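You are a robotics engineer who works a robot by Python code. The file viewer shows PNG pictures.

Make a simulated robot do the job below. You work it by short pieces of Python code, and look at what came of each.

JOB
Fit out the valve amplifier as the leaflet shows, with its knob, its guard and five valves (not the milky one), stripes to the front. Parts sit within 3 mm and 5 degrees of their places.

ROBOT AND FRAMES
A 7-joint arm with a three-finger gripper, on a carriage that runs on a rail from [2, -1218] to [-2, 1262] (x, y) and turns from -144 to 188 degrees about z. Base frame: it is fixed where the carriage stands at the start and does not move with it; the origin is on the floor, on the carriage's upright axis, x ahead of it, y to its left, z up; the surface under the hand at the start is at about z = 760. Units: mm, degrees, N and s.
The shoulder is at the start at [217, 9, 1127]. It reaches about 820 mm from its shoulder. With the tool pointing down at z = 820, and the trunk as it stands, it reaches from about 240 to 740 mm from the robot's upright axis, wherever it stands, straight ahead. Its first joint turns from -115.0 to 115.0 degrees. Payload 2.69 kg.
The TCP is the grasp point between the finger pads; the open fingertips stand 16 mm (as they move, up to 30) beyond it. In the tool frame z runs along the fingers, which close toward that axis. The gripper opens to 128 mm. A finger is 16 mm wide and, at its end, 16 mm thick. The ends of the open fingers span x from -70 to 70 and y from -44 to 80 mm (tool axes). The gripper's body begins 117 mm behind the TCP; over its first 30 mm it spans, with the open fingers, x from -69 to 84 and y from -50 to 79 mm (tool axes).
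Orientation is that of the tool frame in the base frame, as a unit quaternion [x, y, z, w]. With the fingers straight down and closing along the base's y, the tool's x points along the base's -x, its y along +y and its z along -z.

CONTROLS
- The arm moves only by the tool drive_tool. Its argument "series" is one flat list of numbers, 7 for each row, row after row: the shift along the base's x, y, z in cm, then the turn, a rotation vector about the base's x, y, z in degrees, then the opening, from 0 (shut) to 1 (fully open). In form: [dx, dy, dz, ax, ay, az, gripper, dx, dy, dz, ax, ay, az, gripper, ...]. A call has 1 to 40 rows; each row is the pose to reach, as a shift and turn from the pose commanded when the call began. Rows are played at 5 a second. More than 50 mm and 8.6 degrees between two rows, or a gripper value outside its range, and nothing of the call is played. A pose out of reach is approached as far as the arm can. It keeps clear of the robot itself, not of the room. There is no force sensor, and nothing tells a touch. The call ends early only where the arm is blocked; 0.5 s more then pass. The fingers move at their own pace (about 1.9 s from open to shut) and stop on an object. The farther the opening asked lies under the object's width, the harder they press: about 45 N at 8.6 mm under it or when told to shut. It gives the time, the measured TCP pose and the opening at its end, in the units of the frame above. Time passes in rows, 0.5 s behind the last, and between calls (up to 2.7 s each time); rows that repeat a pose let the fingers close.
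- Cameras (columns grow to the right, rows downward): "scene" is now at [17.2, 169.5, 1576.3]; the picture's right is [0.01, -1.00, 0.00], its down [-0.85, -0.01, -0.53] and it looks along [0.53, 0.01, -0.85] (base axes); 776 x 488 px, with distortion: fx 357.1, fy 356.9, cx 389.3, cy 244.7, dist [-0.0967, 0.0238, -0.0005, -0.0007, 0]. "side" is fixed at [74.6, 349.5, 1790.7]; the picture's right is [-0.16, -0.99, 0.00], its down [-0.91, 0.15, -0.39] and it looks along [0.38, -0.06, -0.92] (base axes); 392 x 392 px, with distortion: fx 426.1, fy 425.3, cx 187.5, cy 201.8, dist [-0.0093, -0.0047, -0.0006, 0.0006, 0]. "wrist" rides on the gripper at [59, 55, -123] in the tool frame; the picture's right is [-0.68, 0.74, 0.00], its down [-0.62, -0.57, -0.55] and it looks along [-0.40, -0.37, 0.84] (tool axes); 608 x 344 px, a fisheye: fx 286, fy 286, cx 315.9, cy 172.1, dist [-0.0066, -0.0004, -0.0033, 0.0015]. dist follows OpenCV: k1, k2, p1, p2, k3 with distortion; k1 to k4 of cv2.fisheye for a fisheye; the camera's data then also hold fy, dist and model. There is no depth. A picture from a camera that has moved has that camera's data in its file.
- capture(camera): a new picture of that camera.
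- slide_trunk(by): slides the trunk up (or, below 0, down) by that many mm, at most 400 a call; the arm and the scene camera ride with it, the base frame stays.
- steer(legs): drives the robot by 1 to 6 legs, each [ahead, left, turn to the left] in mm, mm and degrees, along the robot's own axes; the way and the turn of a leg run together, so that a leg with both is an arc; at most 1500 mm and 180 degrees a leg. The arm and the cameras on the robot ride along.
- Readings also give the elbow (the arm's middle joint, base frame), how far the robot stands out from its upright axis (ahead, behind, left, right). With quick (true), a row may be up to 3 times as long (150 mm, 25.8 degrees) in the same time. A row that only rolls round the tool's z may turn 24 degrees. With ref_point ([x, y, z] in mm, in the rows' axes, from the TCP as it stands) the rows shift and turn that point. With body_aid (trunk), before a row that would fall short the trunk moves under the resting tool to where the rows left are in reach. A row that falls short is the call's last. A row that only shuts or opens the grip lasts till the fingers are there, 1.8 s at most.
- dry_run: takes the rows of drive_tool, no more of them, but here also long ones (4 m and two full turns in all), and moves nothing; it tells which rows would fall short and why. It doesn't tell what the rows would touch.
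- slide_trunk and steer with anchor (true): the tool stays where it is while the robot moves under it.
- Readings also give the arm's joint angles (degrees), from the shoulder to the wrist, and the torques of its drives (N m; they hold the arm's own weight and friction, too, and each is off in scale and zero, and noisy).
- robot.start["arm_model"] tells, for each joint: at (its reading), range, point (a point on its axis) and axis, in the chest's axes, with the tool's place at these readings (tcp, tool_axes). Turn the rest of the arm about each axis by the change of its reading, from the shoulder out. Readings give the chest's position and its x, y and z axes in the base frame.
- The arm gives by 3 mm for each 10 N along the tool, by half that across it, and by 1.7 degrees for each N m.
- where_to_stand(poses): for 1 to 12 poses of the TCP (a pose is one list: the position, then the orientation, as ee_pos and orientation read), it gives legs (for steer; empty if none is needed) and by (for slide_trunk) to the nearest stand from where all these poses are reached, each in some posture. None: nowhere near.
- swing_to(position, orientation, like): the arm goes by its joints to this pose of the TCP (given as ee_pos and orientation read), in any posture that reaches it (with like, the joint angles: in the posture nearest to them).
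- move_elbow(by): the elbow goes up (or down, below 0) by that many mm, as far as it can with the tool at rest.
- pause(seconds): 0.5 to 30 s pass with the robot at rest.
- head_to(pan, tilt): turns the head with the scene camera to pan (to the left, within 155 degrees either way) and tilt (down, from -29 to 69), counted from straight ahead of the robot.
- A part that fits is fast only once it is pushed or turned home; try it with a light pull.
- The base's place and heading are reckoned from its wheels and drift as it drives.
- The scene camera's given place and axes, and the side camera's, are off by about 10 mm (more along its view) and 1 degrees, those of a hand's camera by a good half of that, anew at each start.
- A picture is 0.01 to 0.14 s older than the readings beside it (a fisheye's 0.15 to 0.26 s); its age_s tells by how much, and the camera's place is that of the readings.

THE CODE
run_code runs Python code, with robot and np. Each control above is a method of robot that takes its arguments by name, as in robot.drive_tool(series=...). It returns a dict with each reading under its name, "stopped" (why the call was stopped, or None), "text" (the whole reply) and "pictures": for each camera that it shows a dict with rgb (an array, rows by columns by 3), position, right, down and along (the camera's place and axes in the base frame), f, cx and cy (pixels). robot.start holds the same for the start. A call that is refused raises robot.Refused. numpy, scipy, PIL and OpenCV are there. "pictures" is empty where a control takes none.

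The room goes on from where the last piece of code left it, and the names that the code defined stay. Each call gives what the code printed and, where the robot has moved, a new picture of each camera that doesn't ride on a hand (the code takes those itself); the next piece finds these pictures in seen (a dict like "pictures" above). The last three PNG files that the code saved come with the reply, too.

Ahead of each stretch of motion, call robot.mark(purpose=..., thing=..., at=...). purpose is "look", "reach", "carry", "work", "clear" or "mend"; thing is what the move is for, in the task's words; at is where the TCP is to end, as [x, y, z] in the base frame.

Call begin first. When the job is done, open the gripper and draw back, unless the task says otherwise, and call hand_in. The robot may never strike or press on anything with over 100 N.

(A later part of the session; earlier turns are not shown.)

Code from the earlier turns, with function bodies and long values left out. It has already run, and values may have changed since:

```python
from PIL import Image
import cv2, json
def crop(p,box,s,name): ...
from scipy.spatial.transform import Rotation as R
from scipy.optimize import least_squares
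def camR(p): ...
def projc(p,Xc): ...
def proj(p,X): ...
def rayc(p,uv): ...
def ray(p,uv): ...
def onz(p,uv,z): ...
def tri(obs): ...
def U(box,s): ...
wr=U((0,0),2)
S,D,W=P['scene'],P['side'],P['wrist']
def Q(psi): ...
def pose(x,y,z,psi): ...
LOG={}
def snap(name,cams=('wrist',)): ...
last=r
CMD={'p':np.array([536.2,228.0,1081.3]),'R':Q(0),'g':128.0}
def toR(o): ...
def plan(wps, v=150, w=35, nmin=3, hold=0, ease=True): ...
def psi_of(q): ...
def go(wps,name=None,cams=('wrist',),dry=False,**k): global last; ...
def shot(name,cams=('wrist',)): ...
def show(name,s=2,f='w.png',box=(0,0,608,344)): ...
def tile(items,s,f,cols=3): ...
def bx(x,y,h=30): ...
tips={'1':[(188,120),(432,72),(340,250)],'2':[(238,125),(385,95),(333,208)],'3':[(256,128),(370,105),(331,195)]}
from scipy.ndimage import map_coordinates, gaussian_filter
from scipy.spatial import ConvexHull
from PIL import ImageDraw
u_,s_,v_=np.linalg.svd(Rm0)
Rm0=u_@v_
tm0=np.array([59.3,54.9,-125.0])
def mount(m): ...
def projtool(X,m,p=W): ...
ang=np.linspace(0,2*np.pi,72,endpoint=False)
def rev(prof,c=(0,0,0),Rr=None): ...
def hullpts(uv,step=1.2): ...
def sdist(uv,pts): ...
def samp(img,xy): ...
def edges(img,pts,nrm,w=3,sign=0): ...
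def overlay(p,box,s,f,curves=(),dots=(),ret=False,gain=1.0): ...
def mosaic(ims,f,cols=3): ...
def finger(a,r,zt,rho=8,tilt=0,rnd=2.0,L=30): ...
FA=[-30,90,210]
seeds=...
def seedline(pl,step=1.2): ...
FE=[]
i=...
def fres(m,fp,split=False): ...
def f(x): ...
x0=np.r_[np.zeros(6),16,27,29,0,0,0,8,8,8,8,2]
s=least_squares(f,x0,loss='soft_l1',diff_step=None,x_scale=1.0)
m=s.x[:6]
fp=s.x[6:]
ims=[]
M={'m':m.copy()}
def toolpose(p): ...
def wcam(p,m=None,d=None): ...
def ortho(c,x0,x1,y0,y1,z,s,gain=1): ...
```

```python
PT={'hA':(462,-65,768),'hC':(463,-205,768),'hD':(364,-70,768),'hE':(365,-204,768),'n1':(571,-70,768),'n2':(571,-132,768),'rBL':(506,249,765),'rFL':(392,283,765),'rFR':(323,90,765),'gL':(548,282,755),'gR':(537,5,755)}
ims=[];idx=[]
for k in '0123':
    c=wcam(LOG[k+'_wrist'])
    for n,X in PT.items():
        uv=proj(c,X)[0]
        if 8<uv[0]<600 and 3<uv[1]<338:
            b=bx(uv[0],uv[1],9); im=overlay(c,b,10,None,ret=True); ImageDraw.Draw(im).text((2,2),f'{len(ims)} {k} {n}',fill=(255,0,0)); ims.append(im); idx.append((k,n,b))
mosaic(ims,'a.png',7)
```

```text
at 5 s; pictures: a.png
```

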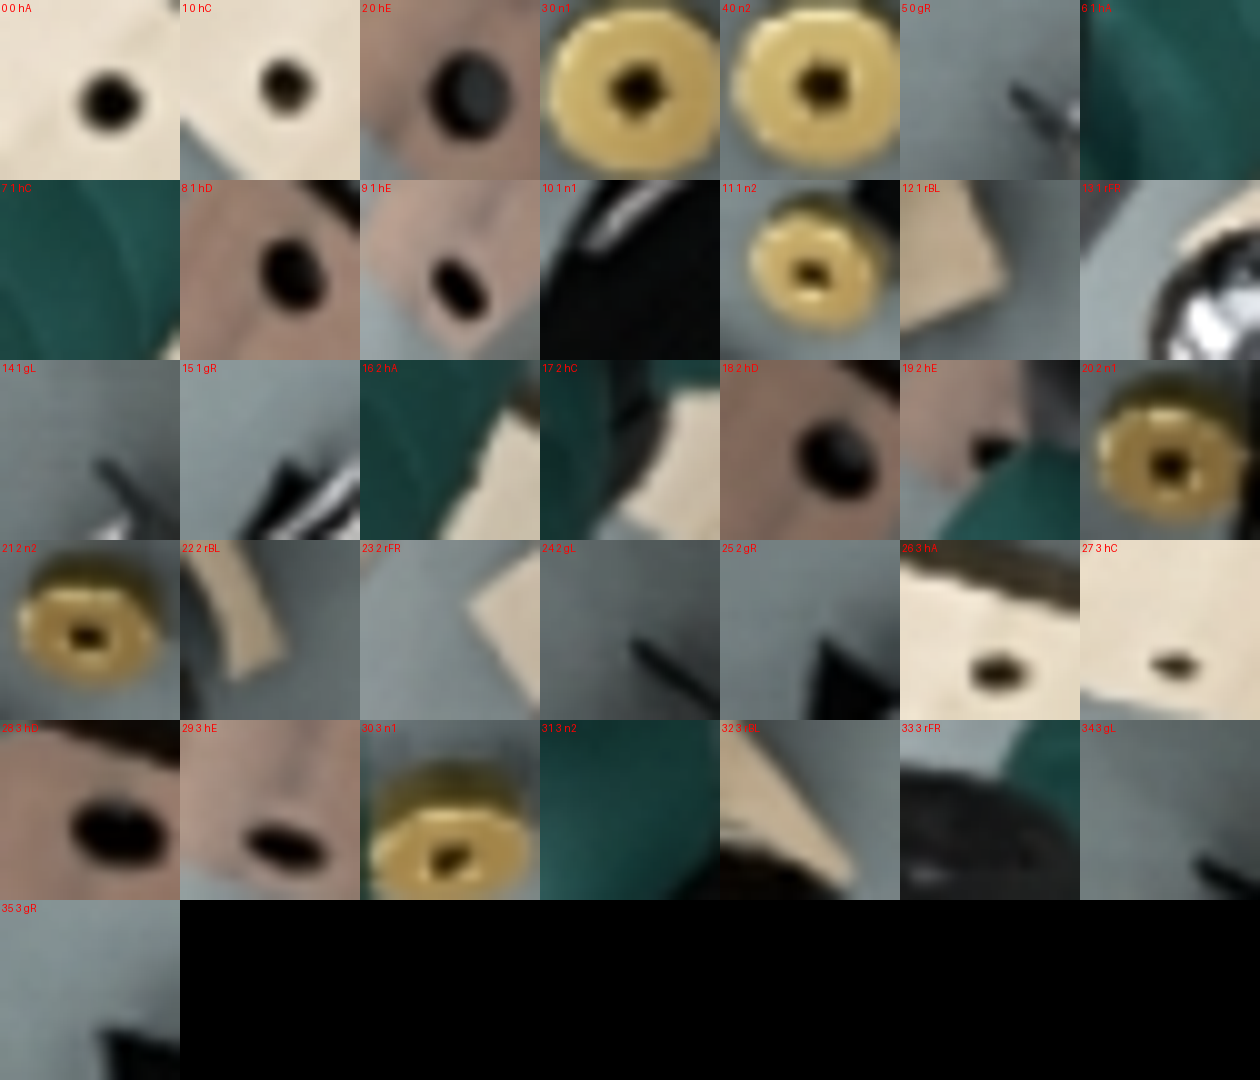

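```python
pk={0:(110,102),1:(286,87),2:(469,96),3:(637,90),4:(824,87),5:(1013,88),8:(293,276),9:(459,290),11:(812,274),12:(1011,286),14:(99,461),15:(286,459),18:(837,461),20:(1169,466),21:(87,638),22:(290,657),24:(633,641),25:(823,637),26:(999,673),27:(1175,666),28:(118,832),29:(286,848),30:(450,861),32:(862,880),34:(1197,861),35:(99,1029)}
OBS=[]
for i,(x,y) in pk.items():
    k,n,b=idx[i]; OBS.append((k,n,U(b,10)(x-(i%7)*180,y-(i//7)*180)))
def sphere_uv(c,X,r):
    v=X-c['position'];D_=np.linalg.norm(v);v=v/D_;a=np.cross(v,[1,0.1,0]);a/=np.linalg.norm(a);b=np.cross(v,a);s_=r/D_
    return proj(c,c['position']+100*(v*np.sqrt(1-s_*s_)+s_*(np.outer(np.cos(ang),a)+np.outer(np.sin(ang),b))))
SP={'re':(np.array([381,188,850.]),18),'dr2':(np.array([359,127,838.]),13),'dr1':(np.array([400,252,838.]),13)}
seedc={('1','re'):(414,19,27),('1','dr2'):(345,67,20),('2','re'):(539,102,33),('2','dr2'):(448,158,24),('2','dr1'):(651,39,26),('3','re'):(642,221,44),('3','dr1'):(751,95,34),('3','dr2'):(547,309,27)}
SE=[];ims=[]
for (k,n),(x,y,r_) in seedc.items():
    p=LOG[k+'_wrist']; c0=wr(x,y); nr=np.c_[np.cos(ang),np.sin(ang)]; pts=c0+nr*r_/2
    e,st=edges(p['rgb'].astype(float),pts,nr,w=1.5); ok=(e[:,1]>1)&(st>12)
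    SE.append((k,n,e[ok]))
names=sorted({n for k,n,uv in OBS}); views=list('0123')
def unpack(x):
    m=x[:6];fp=x[6:17];i=17;d={}
    for k in views: d[k]=x[i:i+6];i+=6
    X={}
    for n in names: X[n]=x[i:i+3];i+=3
    Sx={}
    for n in SP: Sx[n]=x[i:i+4];i+=4
    return m,fp,d,X,Sx
def f(x):
    m,fp,d,X,Sx=unpack(x); cs={k:wcam(LOG[k+'_wrist'],m,d[k]) for k in views}
    r=[fres(m,fp)/0.7,m[:3]/5,m[3:]/0.6,[(fp[0]-16)/0.5,(fp[2]-29.8)/0.5],(fp[6:9]-8)/0.4]
    for k in views: r.append(d[k]/(np.array([.6,.6,.6,.1,.1,.1]) if k!='0' else np.array([4,4,1,.15,.15,.3])))
    for k,n,uv in OBS: r.append((proj(cs[k],X[n])[0]-uv)/(0.25 if n[0] in 'hn' else 0.5))
    for k,n,e in SE: r.append(sdist(sphere_uv(cs[k],Sx[n][:3],Sx[n][3]),e)/1.0)
    return np.concatenate(r)
x0=np.r_[m,fp,np.zeros(24),np.ravel([PT[n] for n in names]),np.ravel([np.r_[a,b] for a,b in SP.values()])]
s=least_squares(f,x0,loss='soft_l1',max_nfev=40)
m,fp,d,X,Sx=unpack(s.x); sd=unpack(np.sqrt(np.diag(np.linalg.inv(s.jac.T@s.jac))))
print(m,sd[0],fp);print(d);print(X);print(Sx,sd[4])
M['m']=m.copy(); FP=fp.copy()
for k in views: LOG[k+'_wrist']['d']=d[k].copy()
for k,n,uv in OBS: print(k,n,proj(wcam(LOG[k+'_wrist']),X[n])[0]-uv,end='; ')
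for k,n,e in SE:
    c=wcam(LOG[k+'_wrist']); uv=sphere_uv(c,Sx[n][:3],Sx[n][3]); ims.append(overlay(c,bx(*uv.mean(0),28),6,None,[uv],[e],ret=True))
mosaic(ims,'a.png',4)
```

```text
[-3.01 -5.69  3.3   0.08 -0.37  0.81] [0.44 0.52 1.12 0.18 0.14 0.05] [16.05 28.35 29.73 -1.18 -1.61 -1.62  7.97  8.16  8.03  7.88  1.99]
{'0': array([-0.39,  0.1 ,  0.8 , -0.03,  0.03, -0.01]), '1': array([ 0.26, -0.77, -0.22, -0.03, -0.03, -0.05]), '2': array([ 0.22, -0.08, -0.47, -0.07, -0.24, -0.01]), '3': array([-0.65,  1.33,  0.43,  0.23,  0.11,  0.35])}
{'gL': array([548.8 , 280.03, 756.92]), 'gR': array([537.44,   6.51, 758.83]), 'hA': array([463.58, -65.4 , 771.29]), 'hC': array([ 463.48, -201.46,  772.16]), 'hD': array([368.4 , -67.1 , 769.34]), 'hE': array([ 368.44, -201.28,  772.57]), 'n1': array([568.24, -68.39, 774.28]), 'n2': array([ 568.59, -128.62,  774.24]), 'rBL': array([507.61, 247.16, 773.95])}
{'re': array([384.28, 183.4 , 852.25,  17.46]), 'dr2': array([363.73, 121.54, 836.93,  13.16]), 'dr1': array([405.31, 246.41, 833.33,  14.33])} {'re': array([0.75, 0.93, 2.44, 0.16]), 'dr2': array([0.87, 1.31, 2.68, 0.16]), 'dr1': array([0.81, 0.85, 3.18, 0.17])}
0 hA [-0. -0.]; 0 hC [-0.09 -0.03]; 0 hE [-0.07  0.03]; 0 n1 [0.17 0.03]; 0 n2 [-0.02 -0.  ]; 0 gR [ 0.04 -0.01]; 1 hD [-0.05 -0.05]; 1 hE [-0.  -0.2]; 1 n2 [-0.02 -0.01]; 1 rBL [-0.43  0.33]; 1 gL [ 0.01 -0.09]; 1 gR [-0.18  0.03]; 2 hD [-0.2   0.09]; 2 n1 [-0.01  0.12]; 2 n2 [0.04 0.01]; 2 rBL [0.2  0.01]; 2 gL [ 0.32 -0.1 ]; 2 gR [-0.16  0.27]; 3 hA [ 0.01 -0.  ]; 3 hC [ 0.11 -0.01]; 3 hD [ 0.2  -0.11]; 3 hE [0.11 0.06]; 3 n1 [-0.24 -0.08]; 3 rBL [ 0.03 -0.28]; 3 gL [-0.22  0.23]; 3 gR [ 0.16 -0.39];
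at 5 s; pictures: a.png
```

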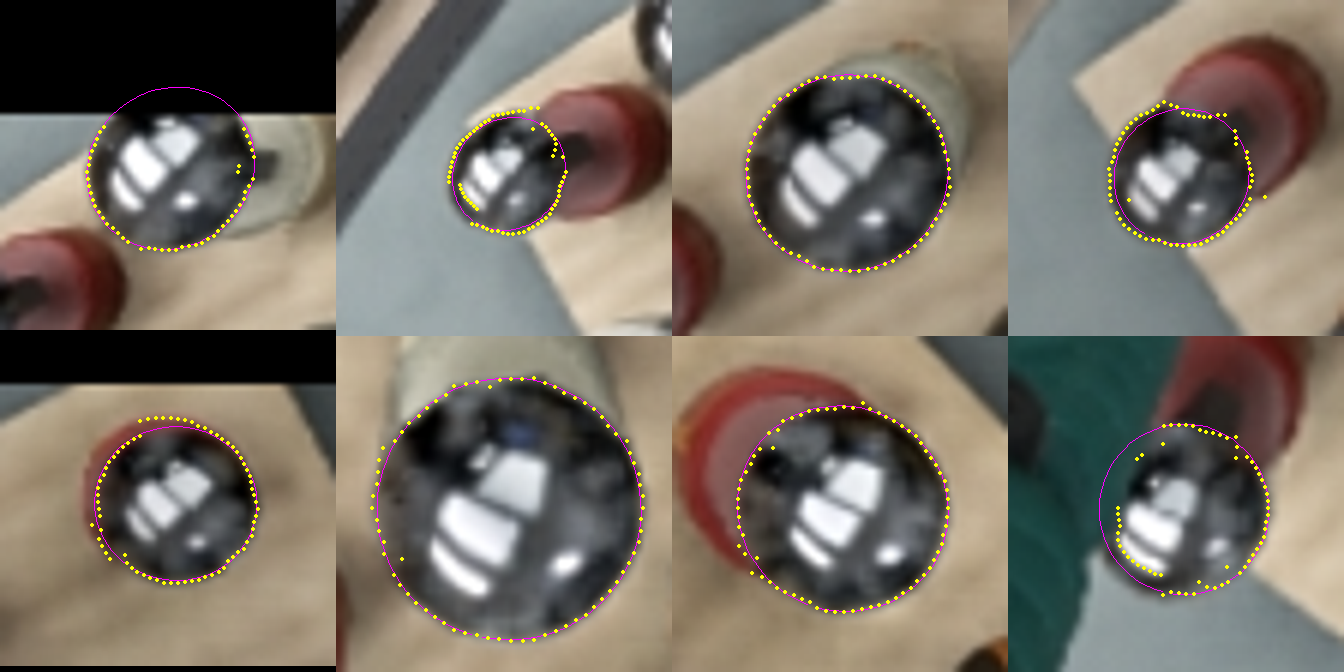

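```python
shot('3b')
a=LOG['3_wrist'];b=LOG['3b_wrist']
print(a['position'],b['position'],a['age_s'],b['age_s'])
def gray(p): return cv2.cvtColor(p['rgb'],cv2.COLOR_RGB2GRAY)
def flow(a,b,pts,win=21):
    q,st,er=cv2.calcOpticalFlowPyrLK(gray(a),gray(b),np.float32(pts).reshape(-1,1,2),None,winSize=(win,win),maxLevel=1); return q.reshape(-1,2)-pts
print(flow(a,b,np.array([(321,110),(375,47),(287,276),(243,235),(500,78),(590,60),(90,270),(370,95)],float)))
print(np.abs(a['rgb'].astype(float)-b['rgb']).mean())
```

```text
[ 349.7  260.5 1069.1] [ 349.7  260.5 1069.1] 0.22 0.22
[[ 0.01 -0.01]
 [-0.   -0.01]
 [ 0.    0.  ]
 [ 0.   -0.  ]
 [-0.   -0.01]
 [ 0.    0.01]
 [ 0.01  0.02]
 [-0.01  0.05]]
1.2672713305793553
at 5 s; pictures: none, as the robot has not moved
```

```python
def hitcyl(c,uv,xy,r):
    v=ray(c,uv)[0];o=c['position'];d=o[:2]-np.array(xy[:2]);A=v[:2]@v[:2];B=d@v[:2];C=d@d-r*r
    t=(-B-np.sqrt(max(B*B-A*C,0)))/A; X=o+t*v; return np.degrees(np.arctan2(X[1]-xy[1],X[0]-xy[0]))%360,X[2]
c3=wcam(LOG['3_wrist']); u3=U((200,10),6)
for r_ in (16,17): print('stripe',hitcyl(c3,u3(701,382),Sx['re'],r_),hitcyl(c3,u3(701,360),Sx['re'],r_))
def toolray(uv):
    Rm,tm=mount(M['m']); return tm,(rayc(W,uv)@Rm)[0]
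for nm,pa,pb in [('small55',(466,272),(773,213)),('big55',(403,380),(828,310)),('small128',(297,260),(935,128)),('big128',(180,370),(1076,200)),('small74',(425,265),(806,190)),('big74',(343,368),(882,275))]:
    def ff(x):
        A=R.from_euler('z',-30,degrees=True).apply([x[0],x[2],x[1]]);B=R.from_euler('z',90,degrees=True).apply([x[0],-x[2],x[1]])
        return np.r_[projtool(A,M['m'])[0]-wr(*pa),projtool(B,M['m'])[0]-wr(*pb)]
    s=least_squares(ff,[50,-20,10]); print(nm,s.x,s.fun)
cur=[proj(c3,rev([(r_,z)],(*Sx['re'][:2],0))) for r_,z in ((16.5,774),(16.5,795),(17.5,800))]
overlay(c3,(285,55,355,140),12,'a.png',cur)
```

```text
stripe (np.float64(123.96640944430325), np.float64(788.2976204866279)) (np.float64(123.70319504705415), np.float64(771.04876455885))
stripe (np.float64(123.4012532336249), np.float64(792.6913005192594)) (np.float64(123.15780824019208), np.float64(775.7114182071177))
small55 [44.22 -4.06  5.13] [ 0.03  0.14 -0.02 -0.13]
big55 [ 44.   -49.32   6.93] [ 0.17  0.99 -0.15 -0.89]
small128 [ 82.37 -17.51   4.48] [-0.13 -0.4   0.03  0.37]
big128 [ 83.16 -61.59   4.97] [-0.1  -0.37  0.03  0.3 ]
small74 [53.07 -9.45  7.1 ] [ 0.02  0.08 -0.01 -0.08]
big74 [ 53.64 -53.14   9.01] [ 0.21  1.05 -0.15 -0.92]
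at 5 s; pictures: a.png
```

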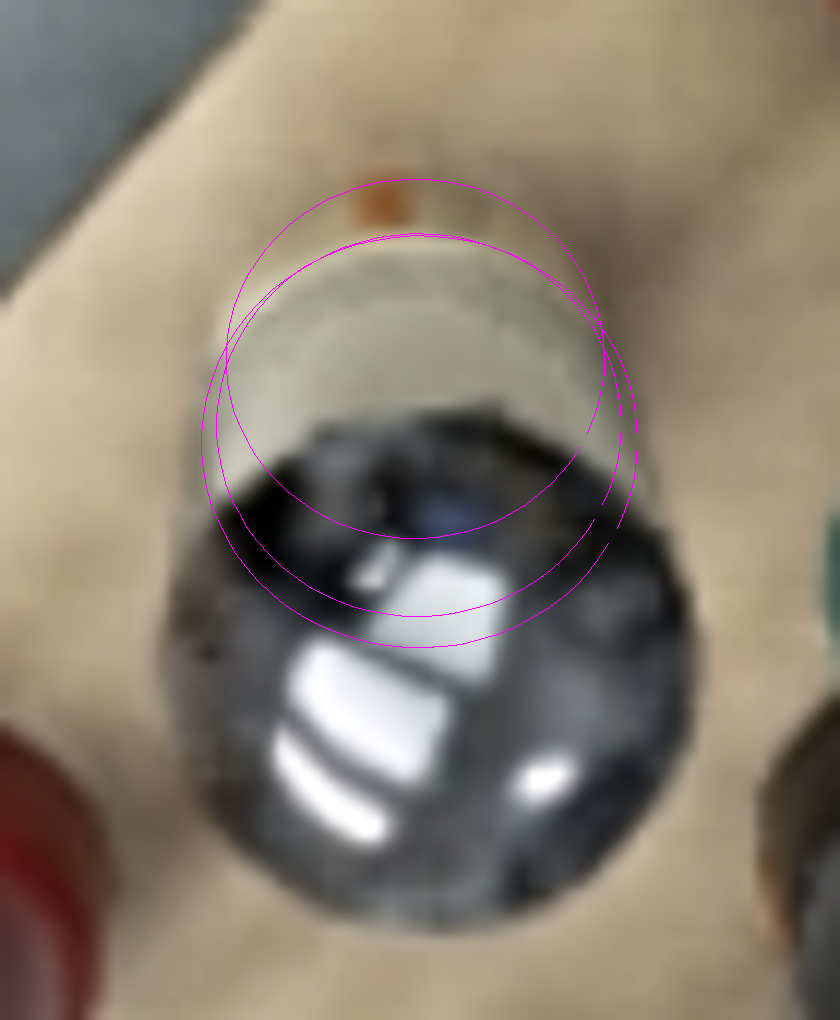

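```python
robot.mark(purpose='reach',thing='rectifier valve',at=[385,183,842])
go([((384.8,183.2,905),-26.5,48),((384.8,183.2,842),-26.5,48)],name='4',v=110)
c=wcam(LOG['4_wrist']); print(c['tcp'])
cur=[proj(c,rev([(r_,z)],(*Sx['re'][:2],0))) for r_,z in ((17,774),(17,790))]+[sphere_uv(c,Sx['re'][:3],Sx['re'][3])]
overlay(c,(200,40,450,260),5,'a.png',cur); show('4')
```

```text
4 rows 6 t 6.8 cmd [384.8 183.2 842. ] ee [385.3, 184.9, 841.3] d [ 0.5  1.7 -0.7] ypr [-26.6   -0.14   0.09] open 48.5
   joints [-31.6, 74.9, 38.8, 136.4, 1.5, 5.6, -20.9] tq [-1.52, 0.25, -12.35, -1.57, 0.08, 0.0, -0.36] chest [-0.3, 279.3, 1149.9]
[385.35 183.76 841.08]
at 7 s; pictures: scene, side, a.png, w.png
```

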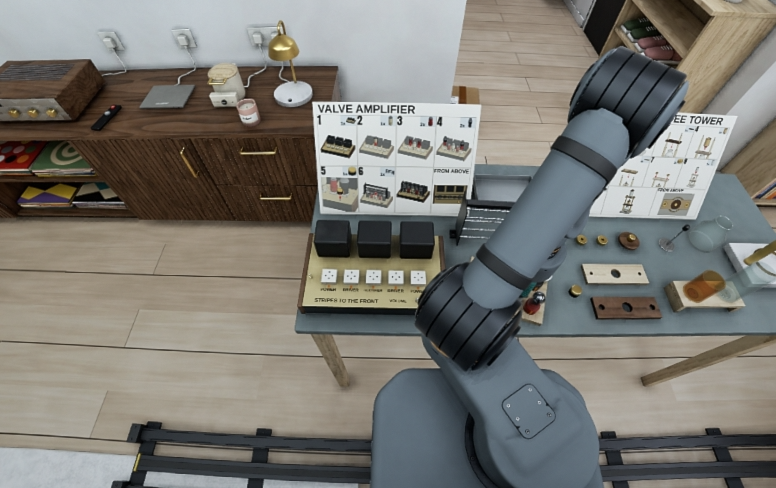

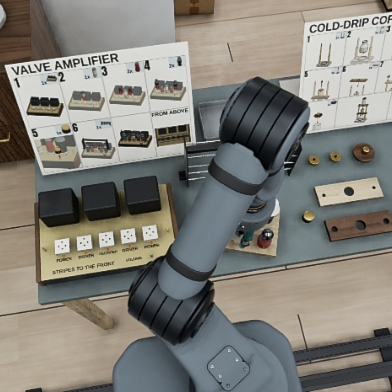

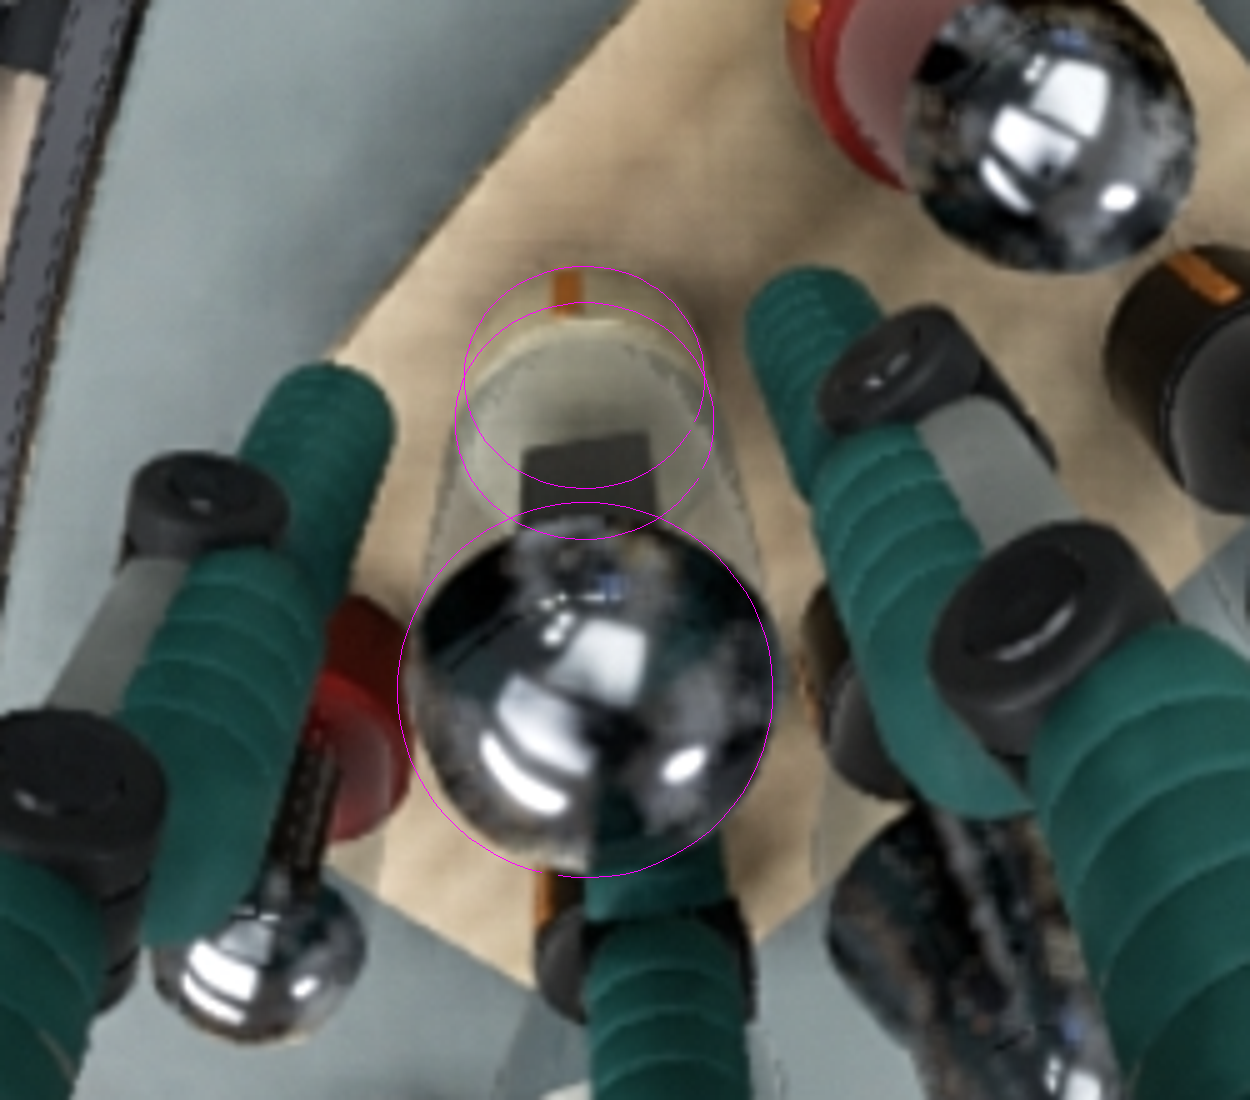

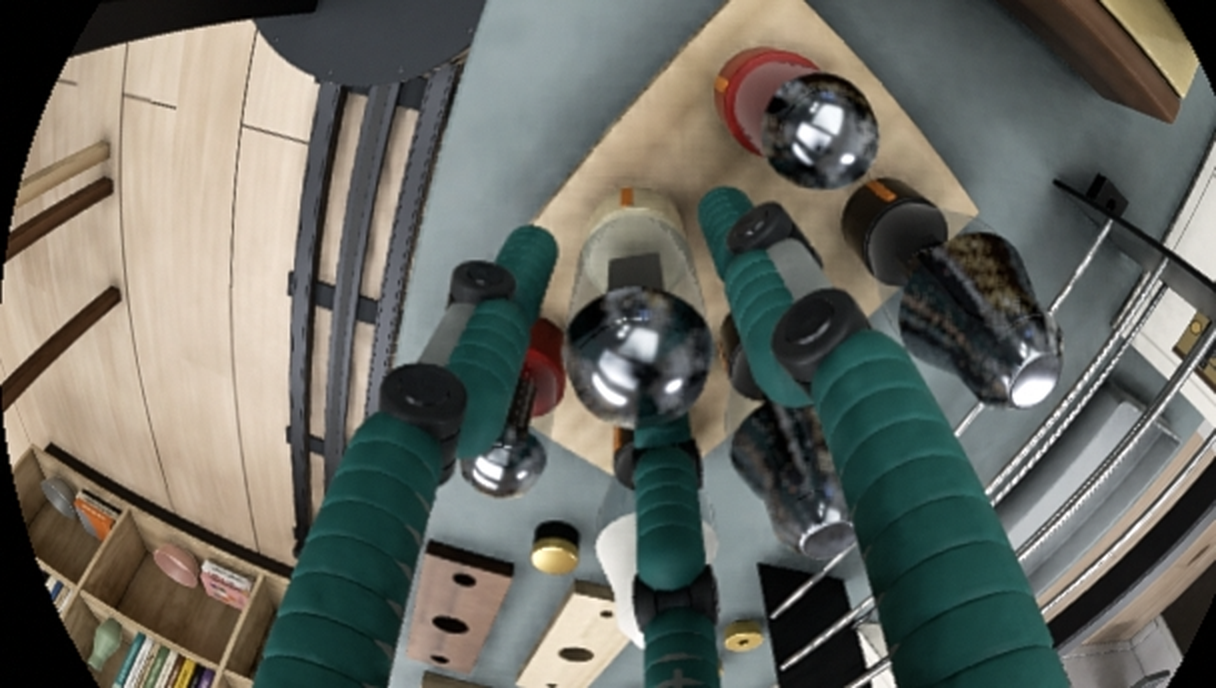

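```python
def grip(g,name=None,n=2,cams=('wrist',)):
    global last
    r=robot.drive_tool(series=[0,0,0,0,0,0,g/128]*n); last=r; CMD['g']=g
    print('grip',g,'->',r['opening'],'ee',r['ee_pos'],r['stopped'],'tq',r['joint torques'])
    if name: shot(name,cams)
grip(28.5,'5',n=1)
tile([(LOG['4_wrist'],(230,60,410,240)),(LOG['5_wrist'],(230,60,410,240))],4,'a.png',2)
print(flow(LOG['4_wrist'],LOG['5_wrist'],np.array([(313,98),(318,128),(410,65),(440,96),(277,275),(225,312),(585,55)],float),15))
```

```text
grip 28.5 -> 35.2 ee [386.3, 183.3, 842.5] None tq [-0.95, 0.04, -12.25, -1.58, 0.04, 0.1, -0.26]
[[-15.2   13.22]
 [ -4.19  -0.73]
 [  1.23  -1.3 ]
 [  0.61  -0.78]
 [ -2.52   1.6 ]
 [-74.78 -24.12]
 [  3.4   -0.11]]
at 8 s; pictures: scene, side, a.png
```

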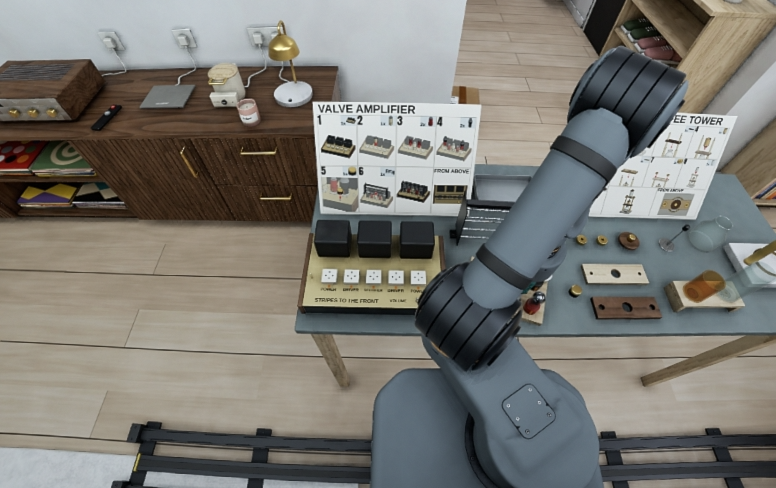

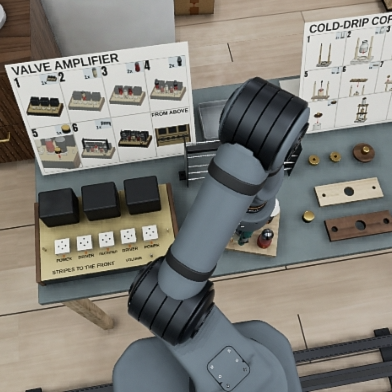

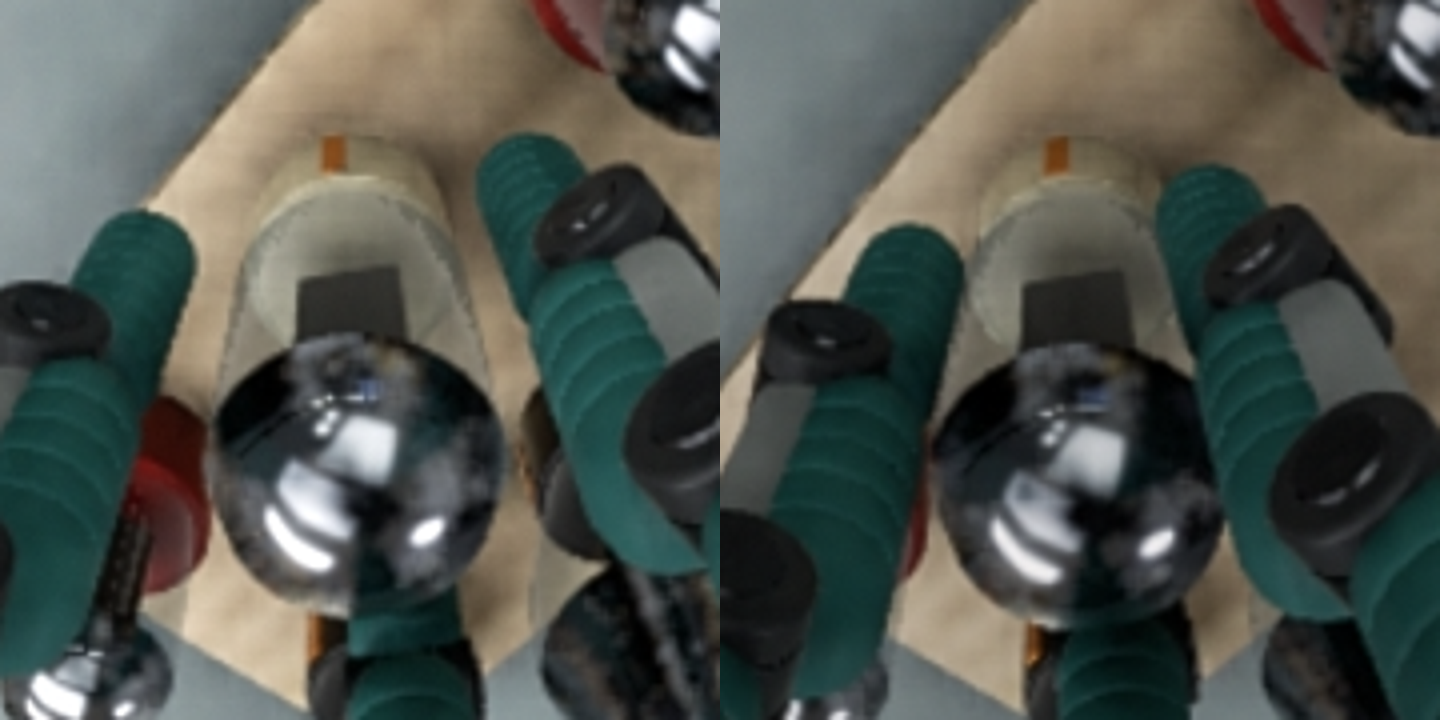

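```python
robot.mark(purpose='carry',thing='rectifier valve',at=[410,495,890])
wp=[((384.8,183.2,875),-26.5,28.5,80),((385,186,945),-24,28.5),((390,250,972),-10,28.5),((400,420,972),20,28.5)]
go(wp,dry=True)
go(wp,name='6',v=170,cams=('wrist','scene','side'))
show('6'); crop(LOG['6_scene'],(300,170,480,320),7,'a.png')
```

```text
16 every row is in reach
6 rows 15 t 11.9 cmd [400. 420. 972.] ee [400.9, 421.0, 973.2] d [0.9 1.  1.2] ypr [19.81  0.02  0.11] open 35.2
   joints [-54.9, 52.3, 10.9, 134.4, -9.9, 40.3, -28.1] tq [-0.48, -0.44, -8.88, -4.53, 0.12, 0.09, -0.32] chest [-0.7, 279.4, 1149.7]
at 12 s; pictures: scene, side, w.png, a.png
```

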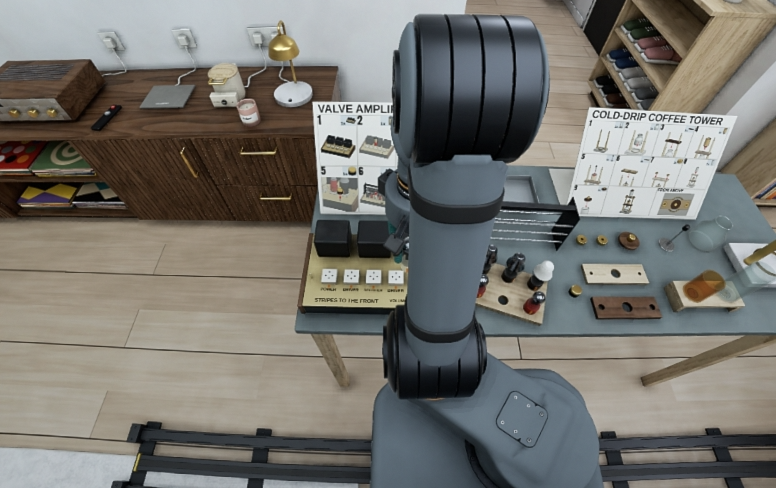

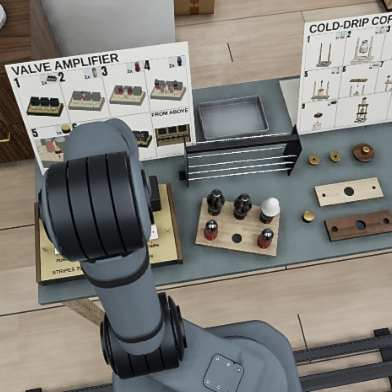

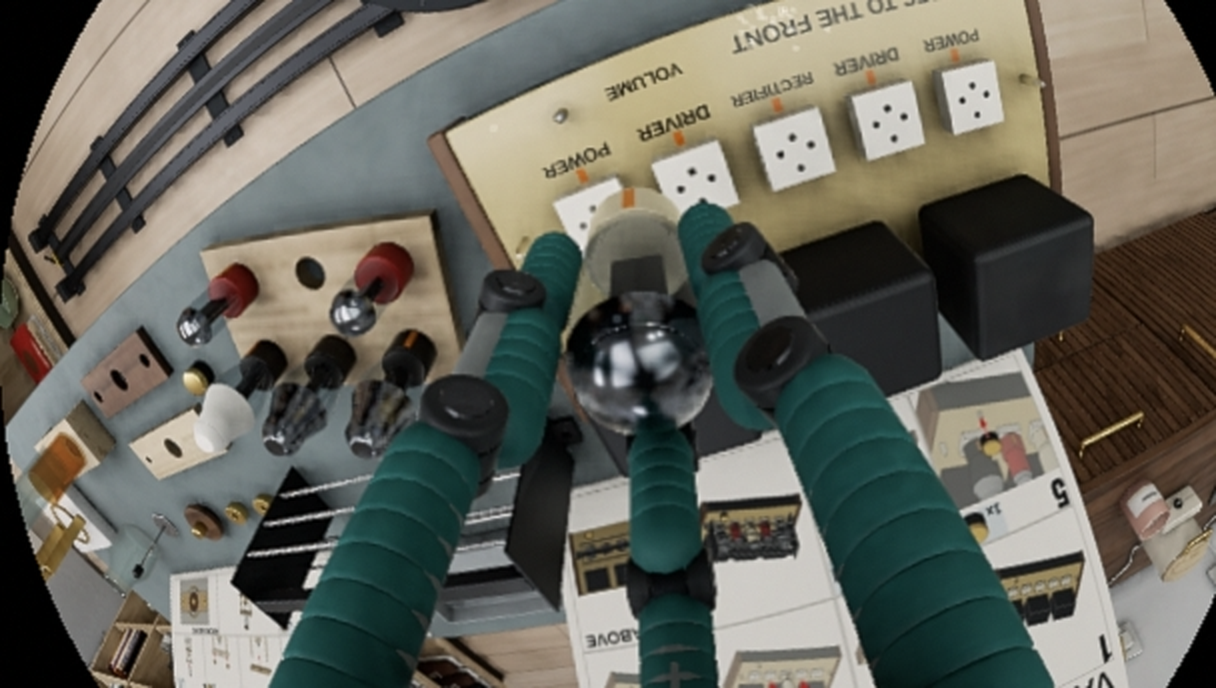

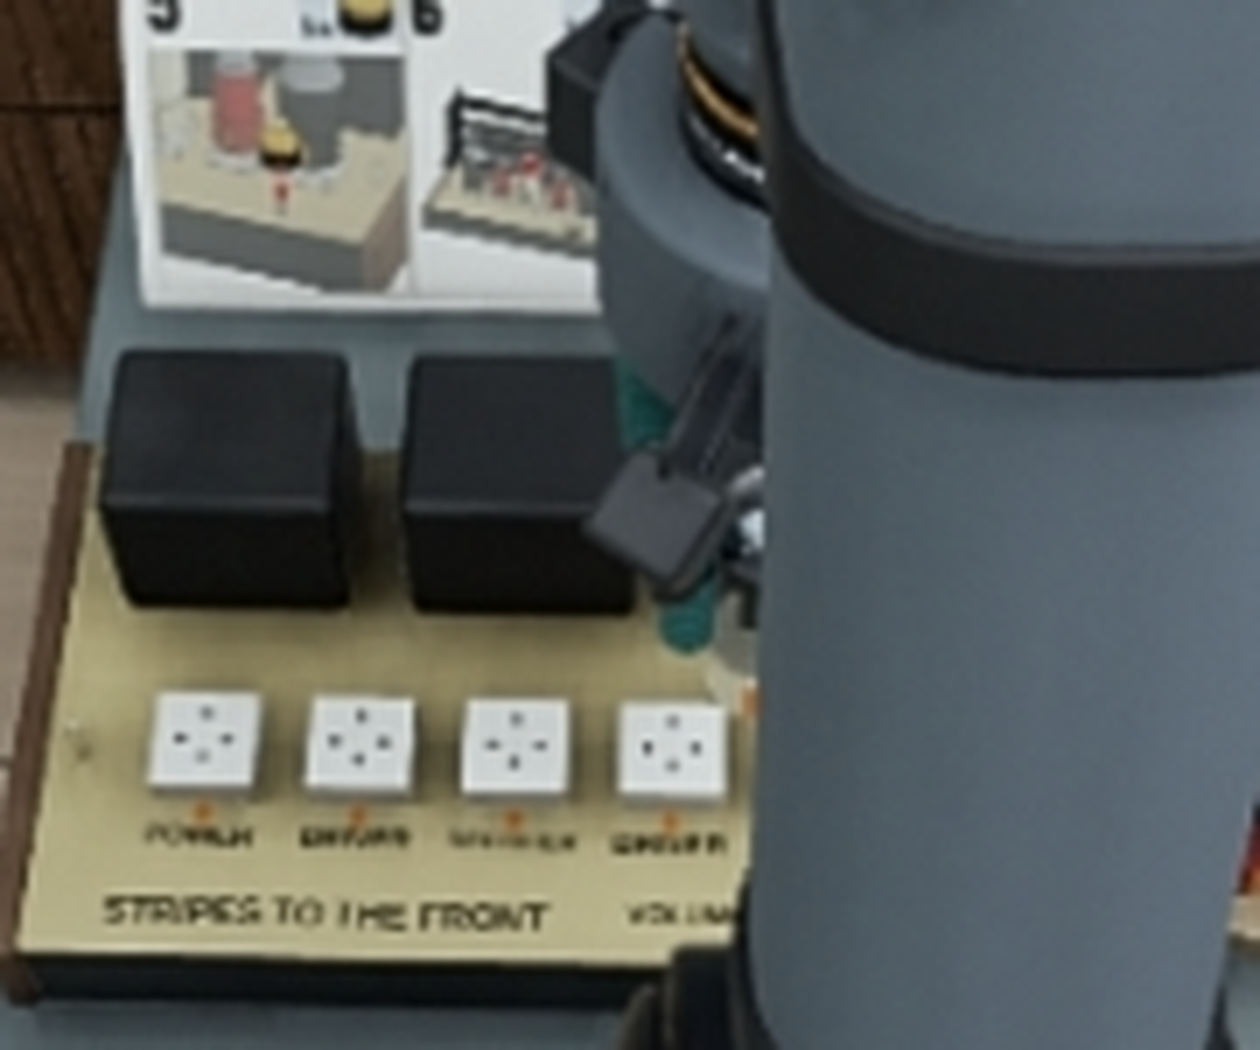

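```python
show('6',5,'a.png',(260,0,540,130))
c6=wcam(LOG['6_wrist'])
Image.fromarray(ortho(c6,330,460,330,660,812,4)).save('b.png')
show('6',8,'c.png',(265,80,375,225))
```

```text
at 12 s; pictures: a.png, b.png, c.png
```

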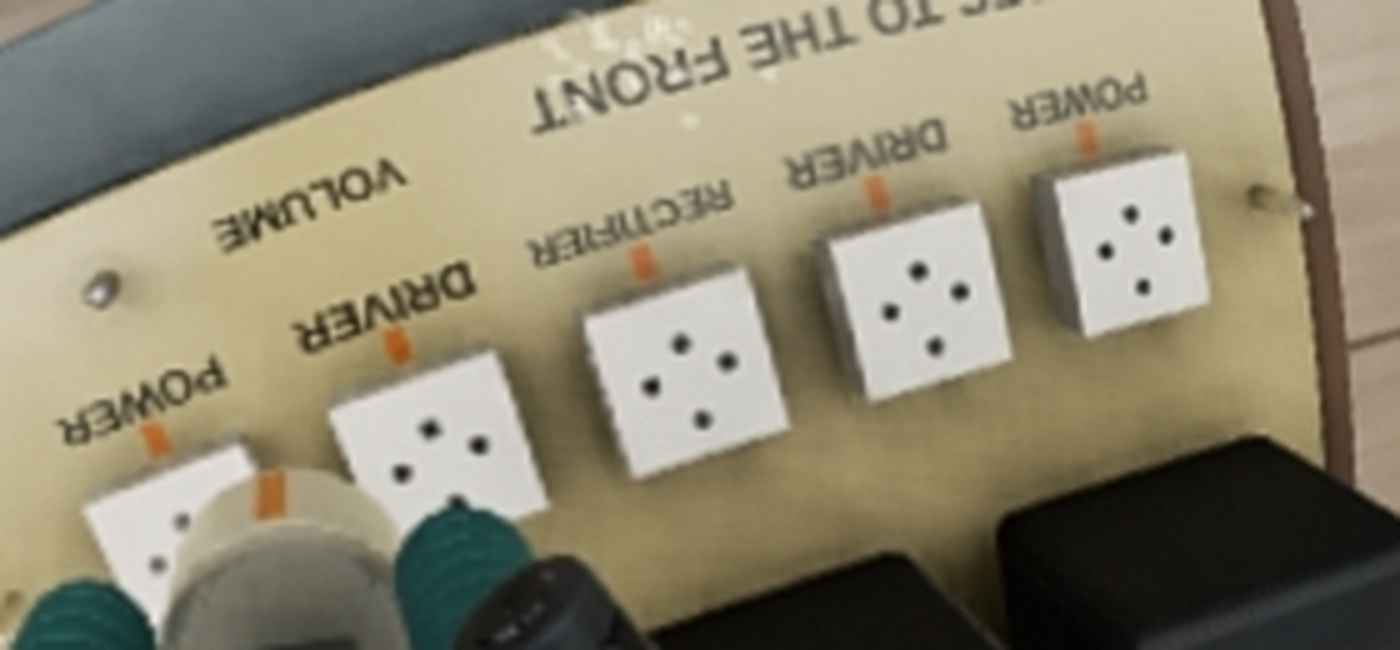

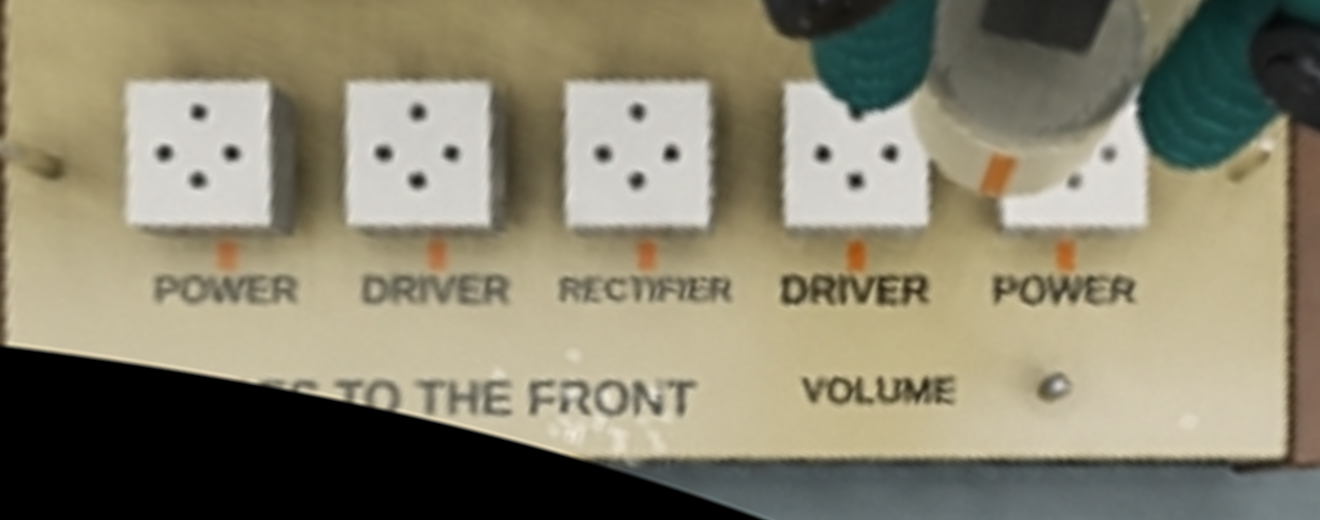

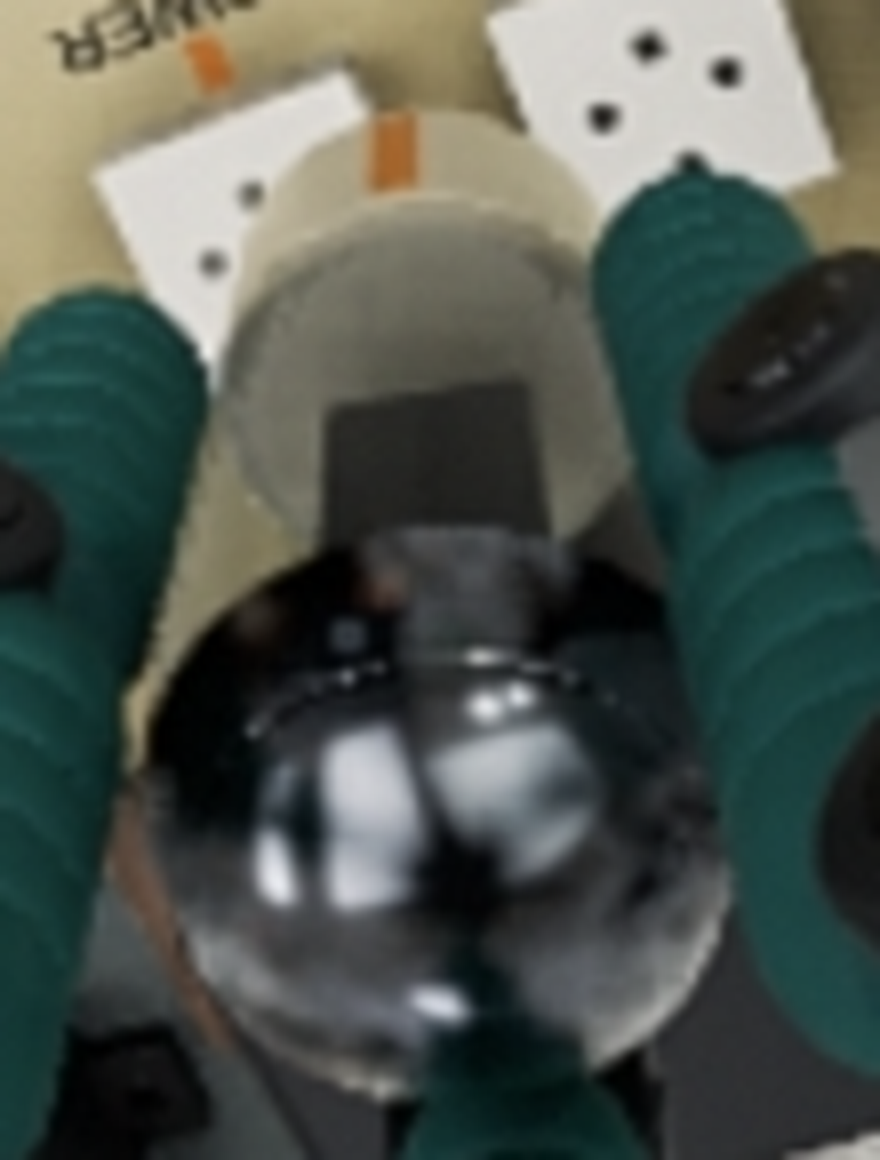

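```python
robot.mark(purpose='carry',thing='rectifier valve',at=[419,499,890])
go([((419,498.5,940),30,28.5)],name='7',v=120,cams=('wrist','scene'))
show('7'); show('7',4,'a.png',(150,20,500,200))
```

```text
7 rows 5 t 13.5 cmd [419.  498.5 940. ] ee [419.1, 499.6, 941.0] d [0.1 1.1 1. ] ypr [30.02 -0.36 -0.02] open 35.2
   joints [-62.7, 47.1, 22.5, 125.3, -9.7, 37.1, -23.8] tq [-0.12, 0.2, -11.92, -3.92, 0.15, -0.04, -0.39] chest [-0.5, 278.5, 1147.7]
at 13 s; pictures: scene, side, w.png, a.png
```

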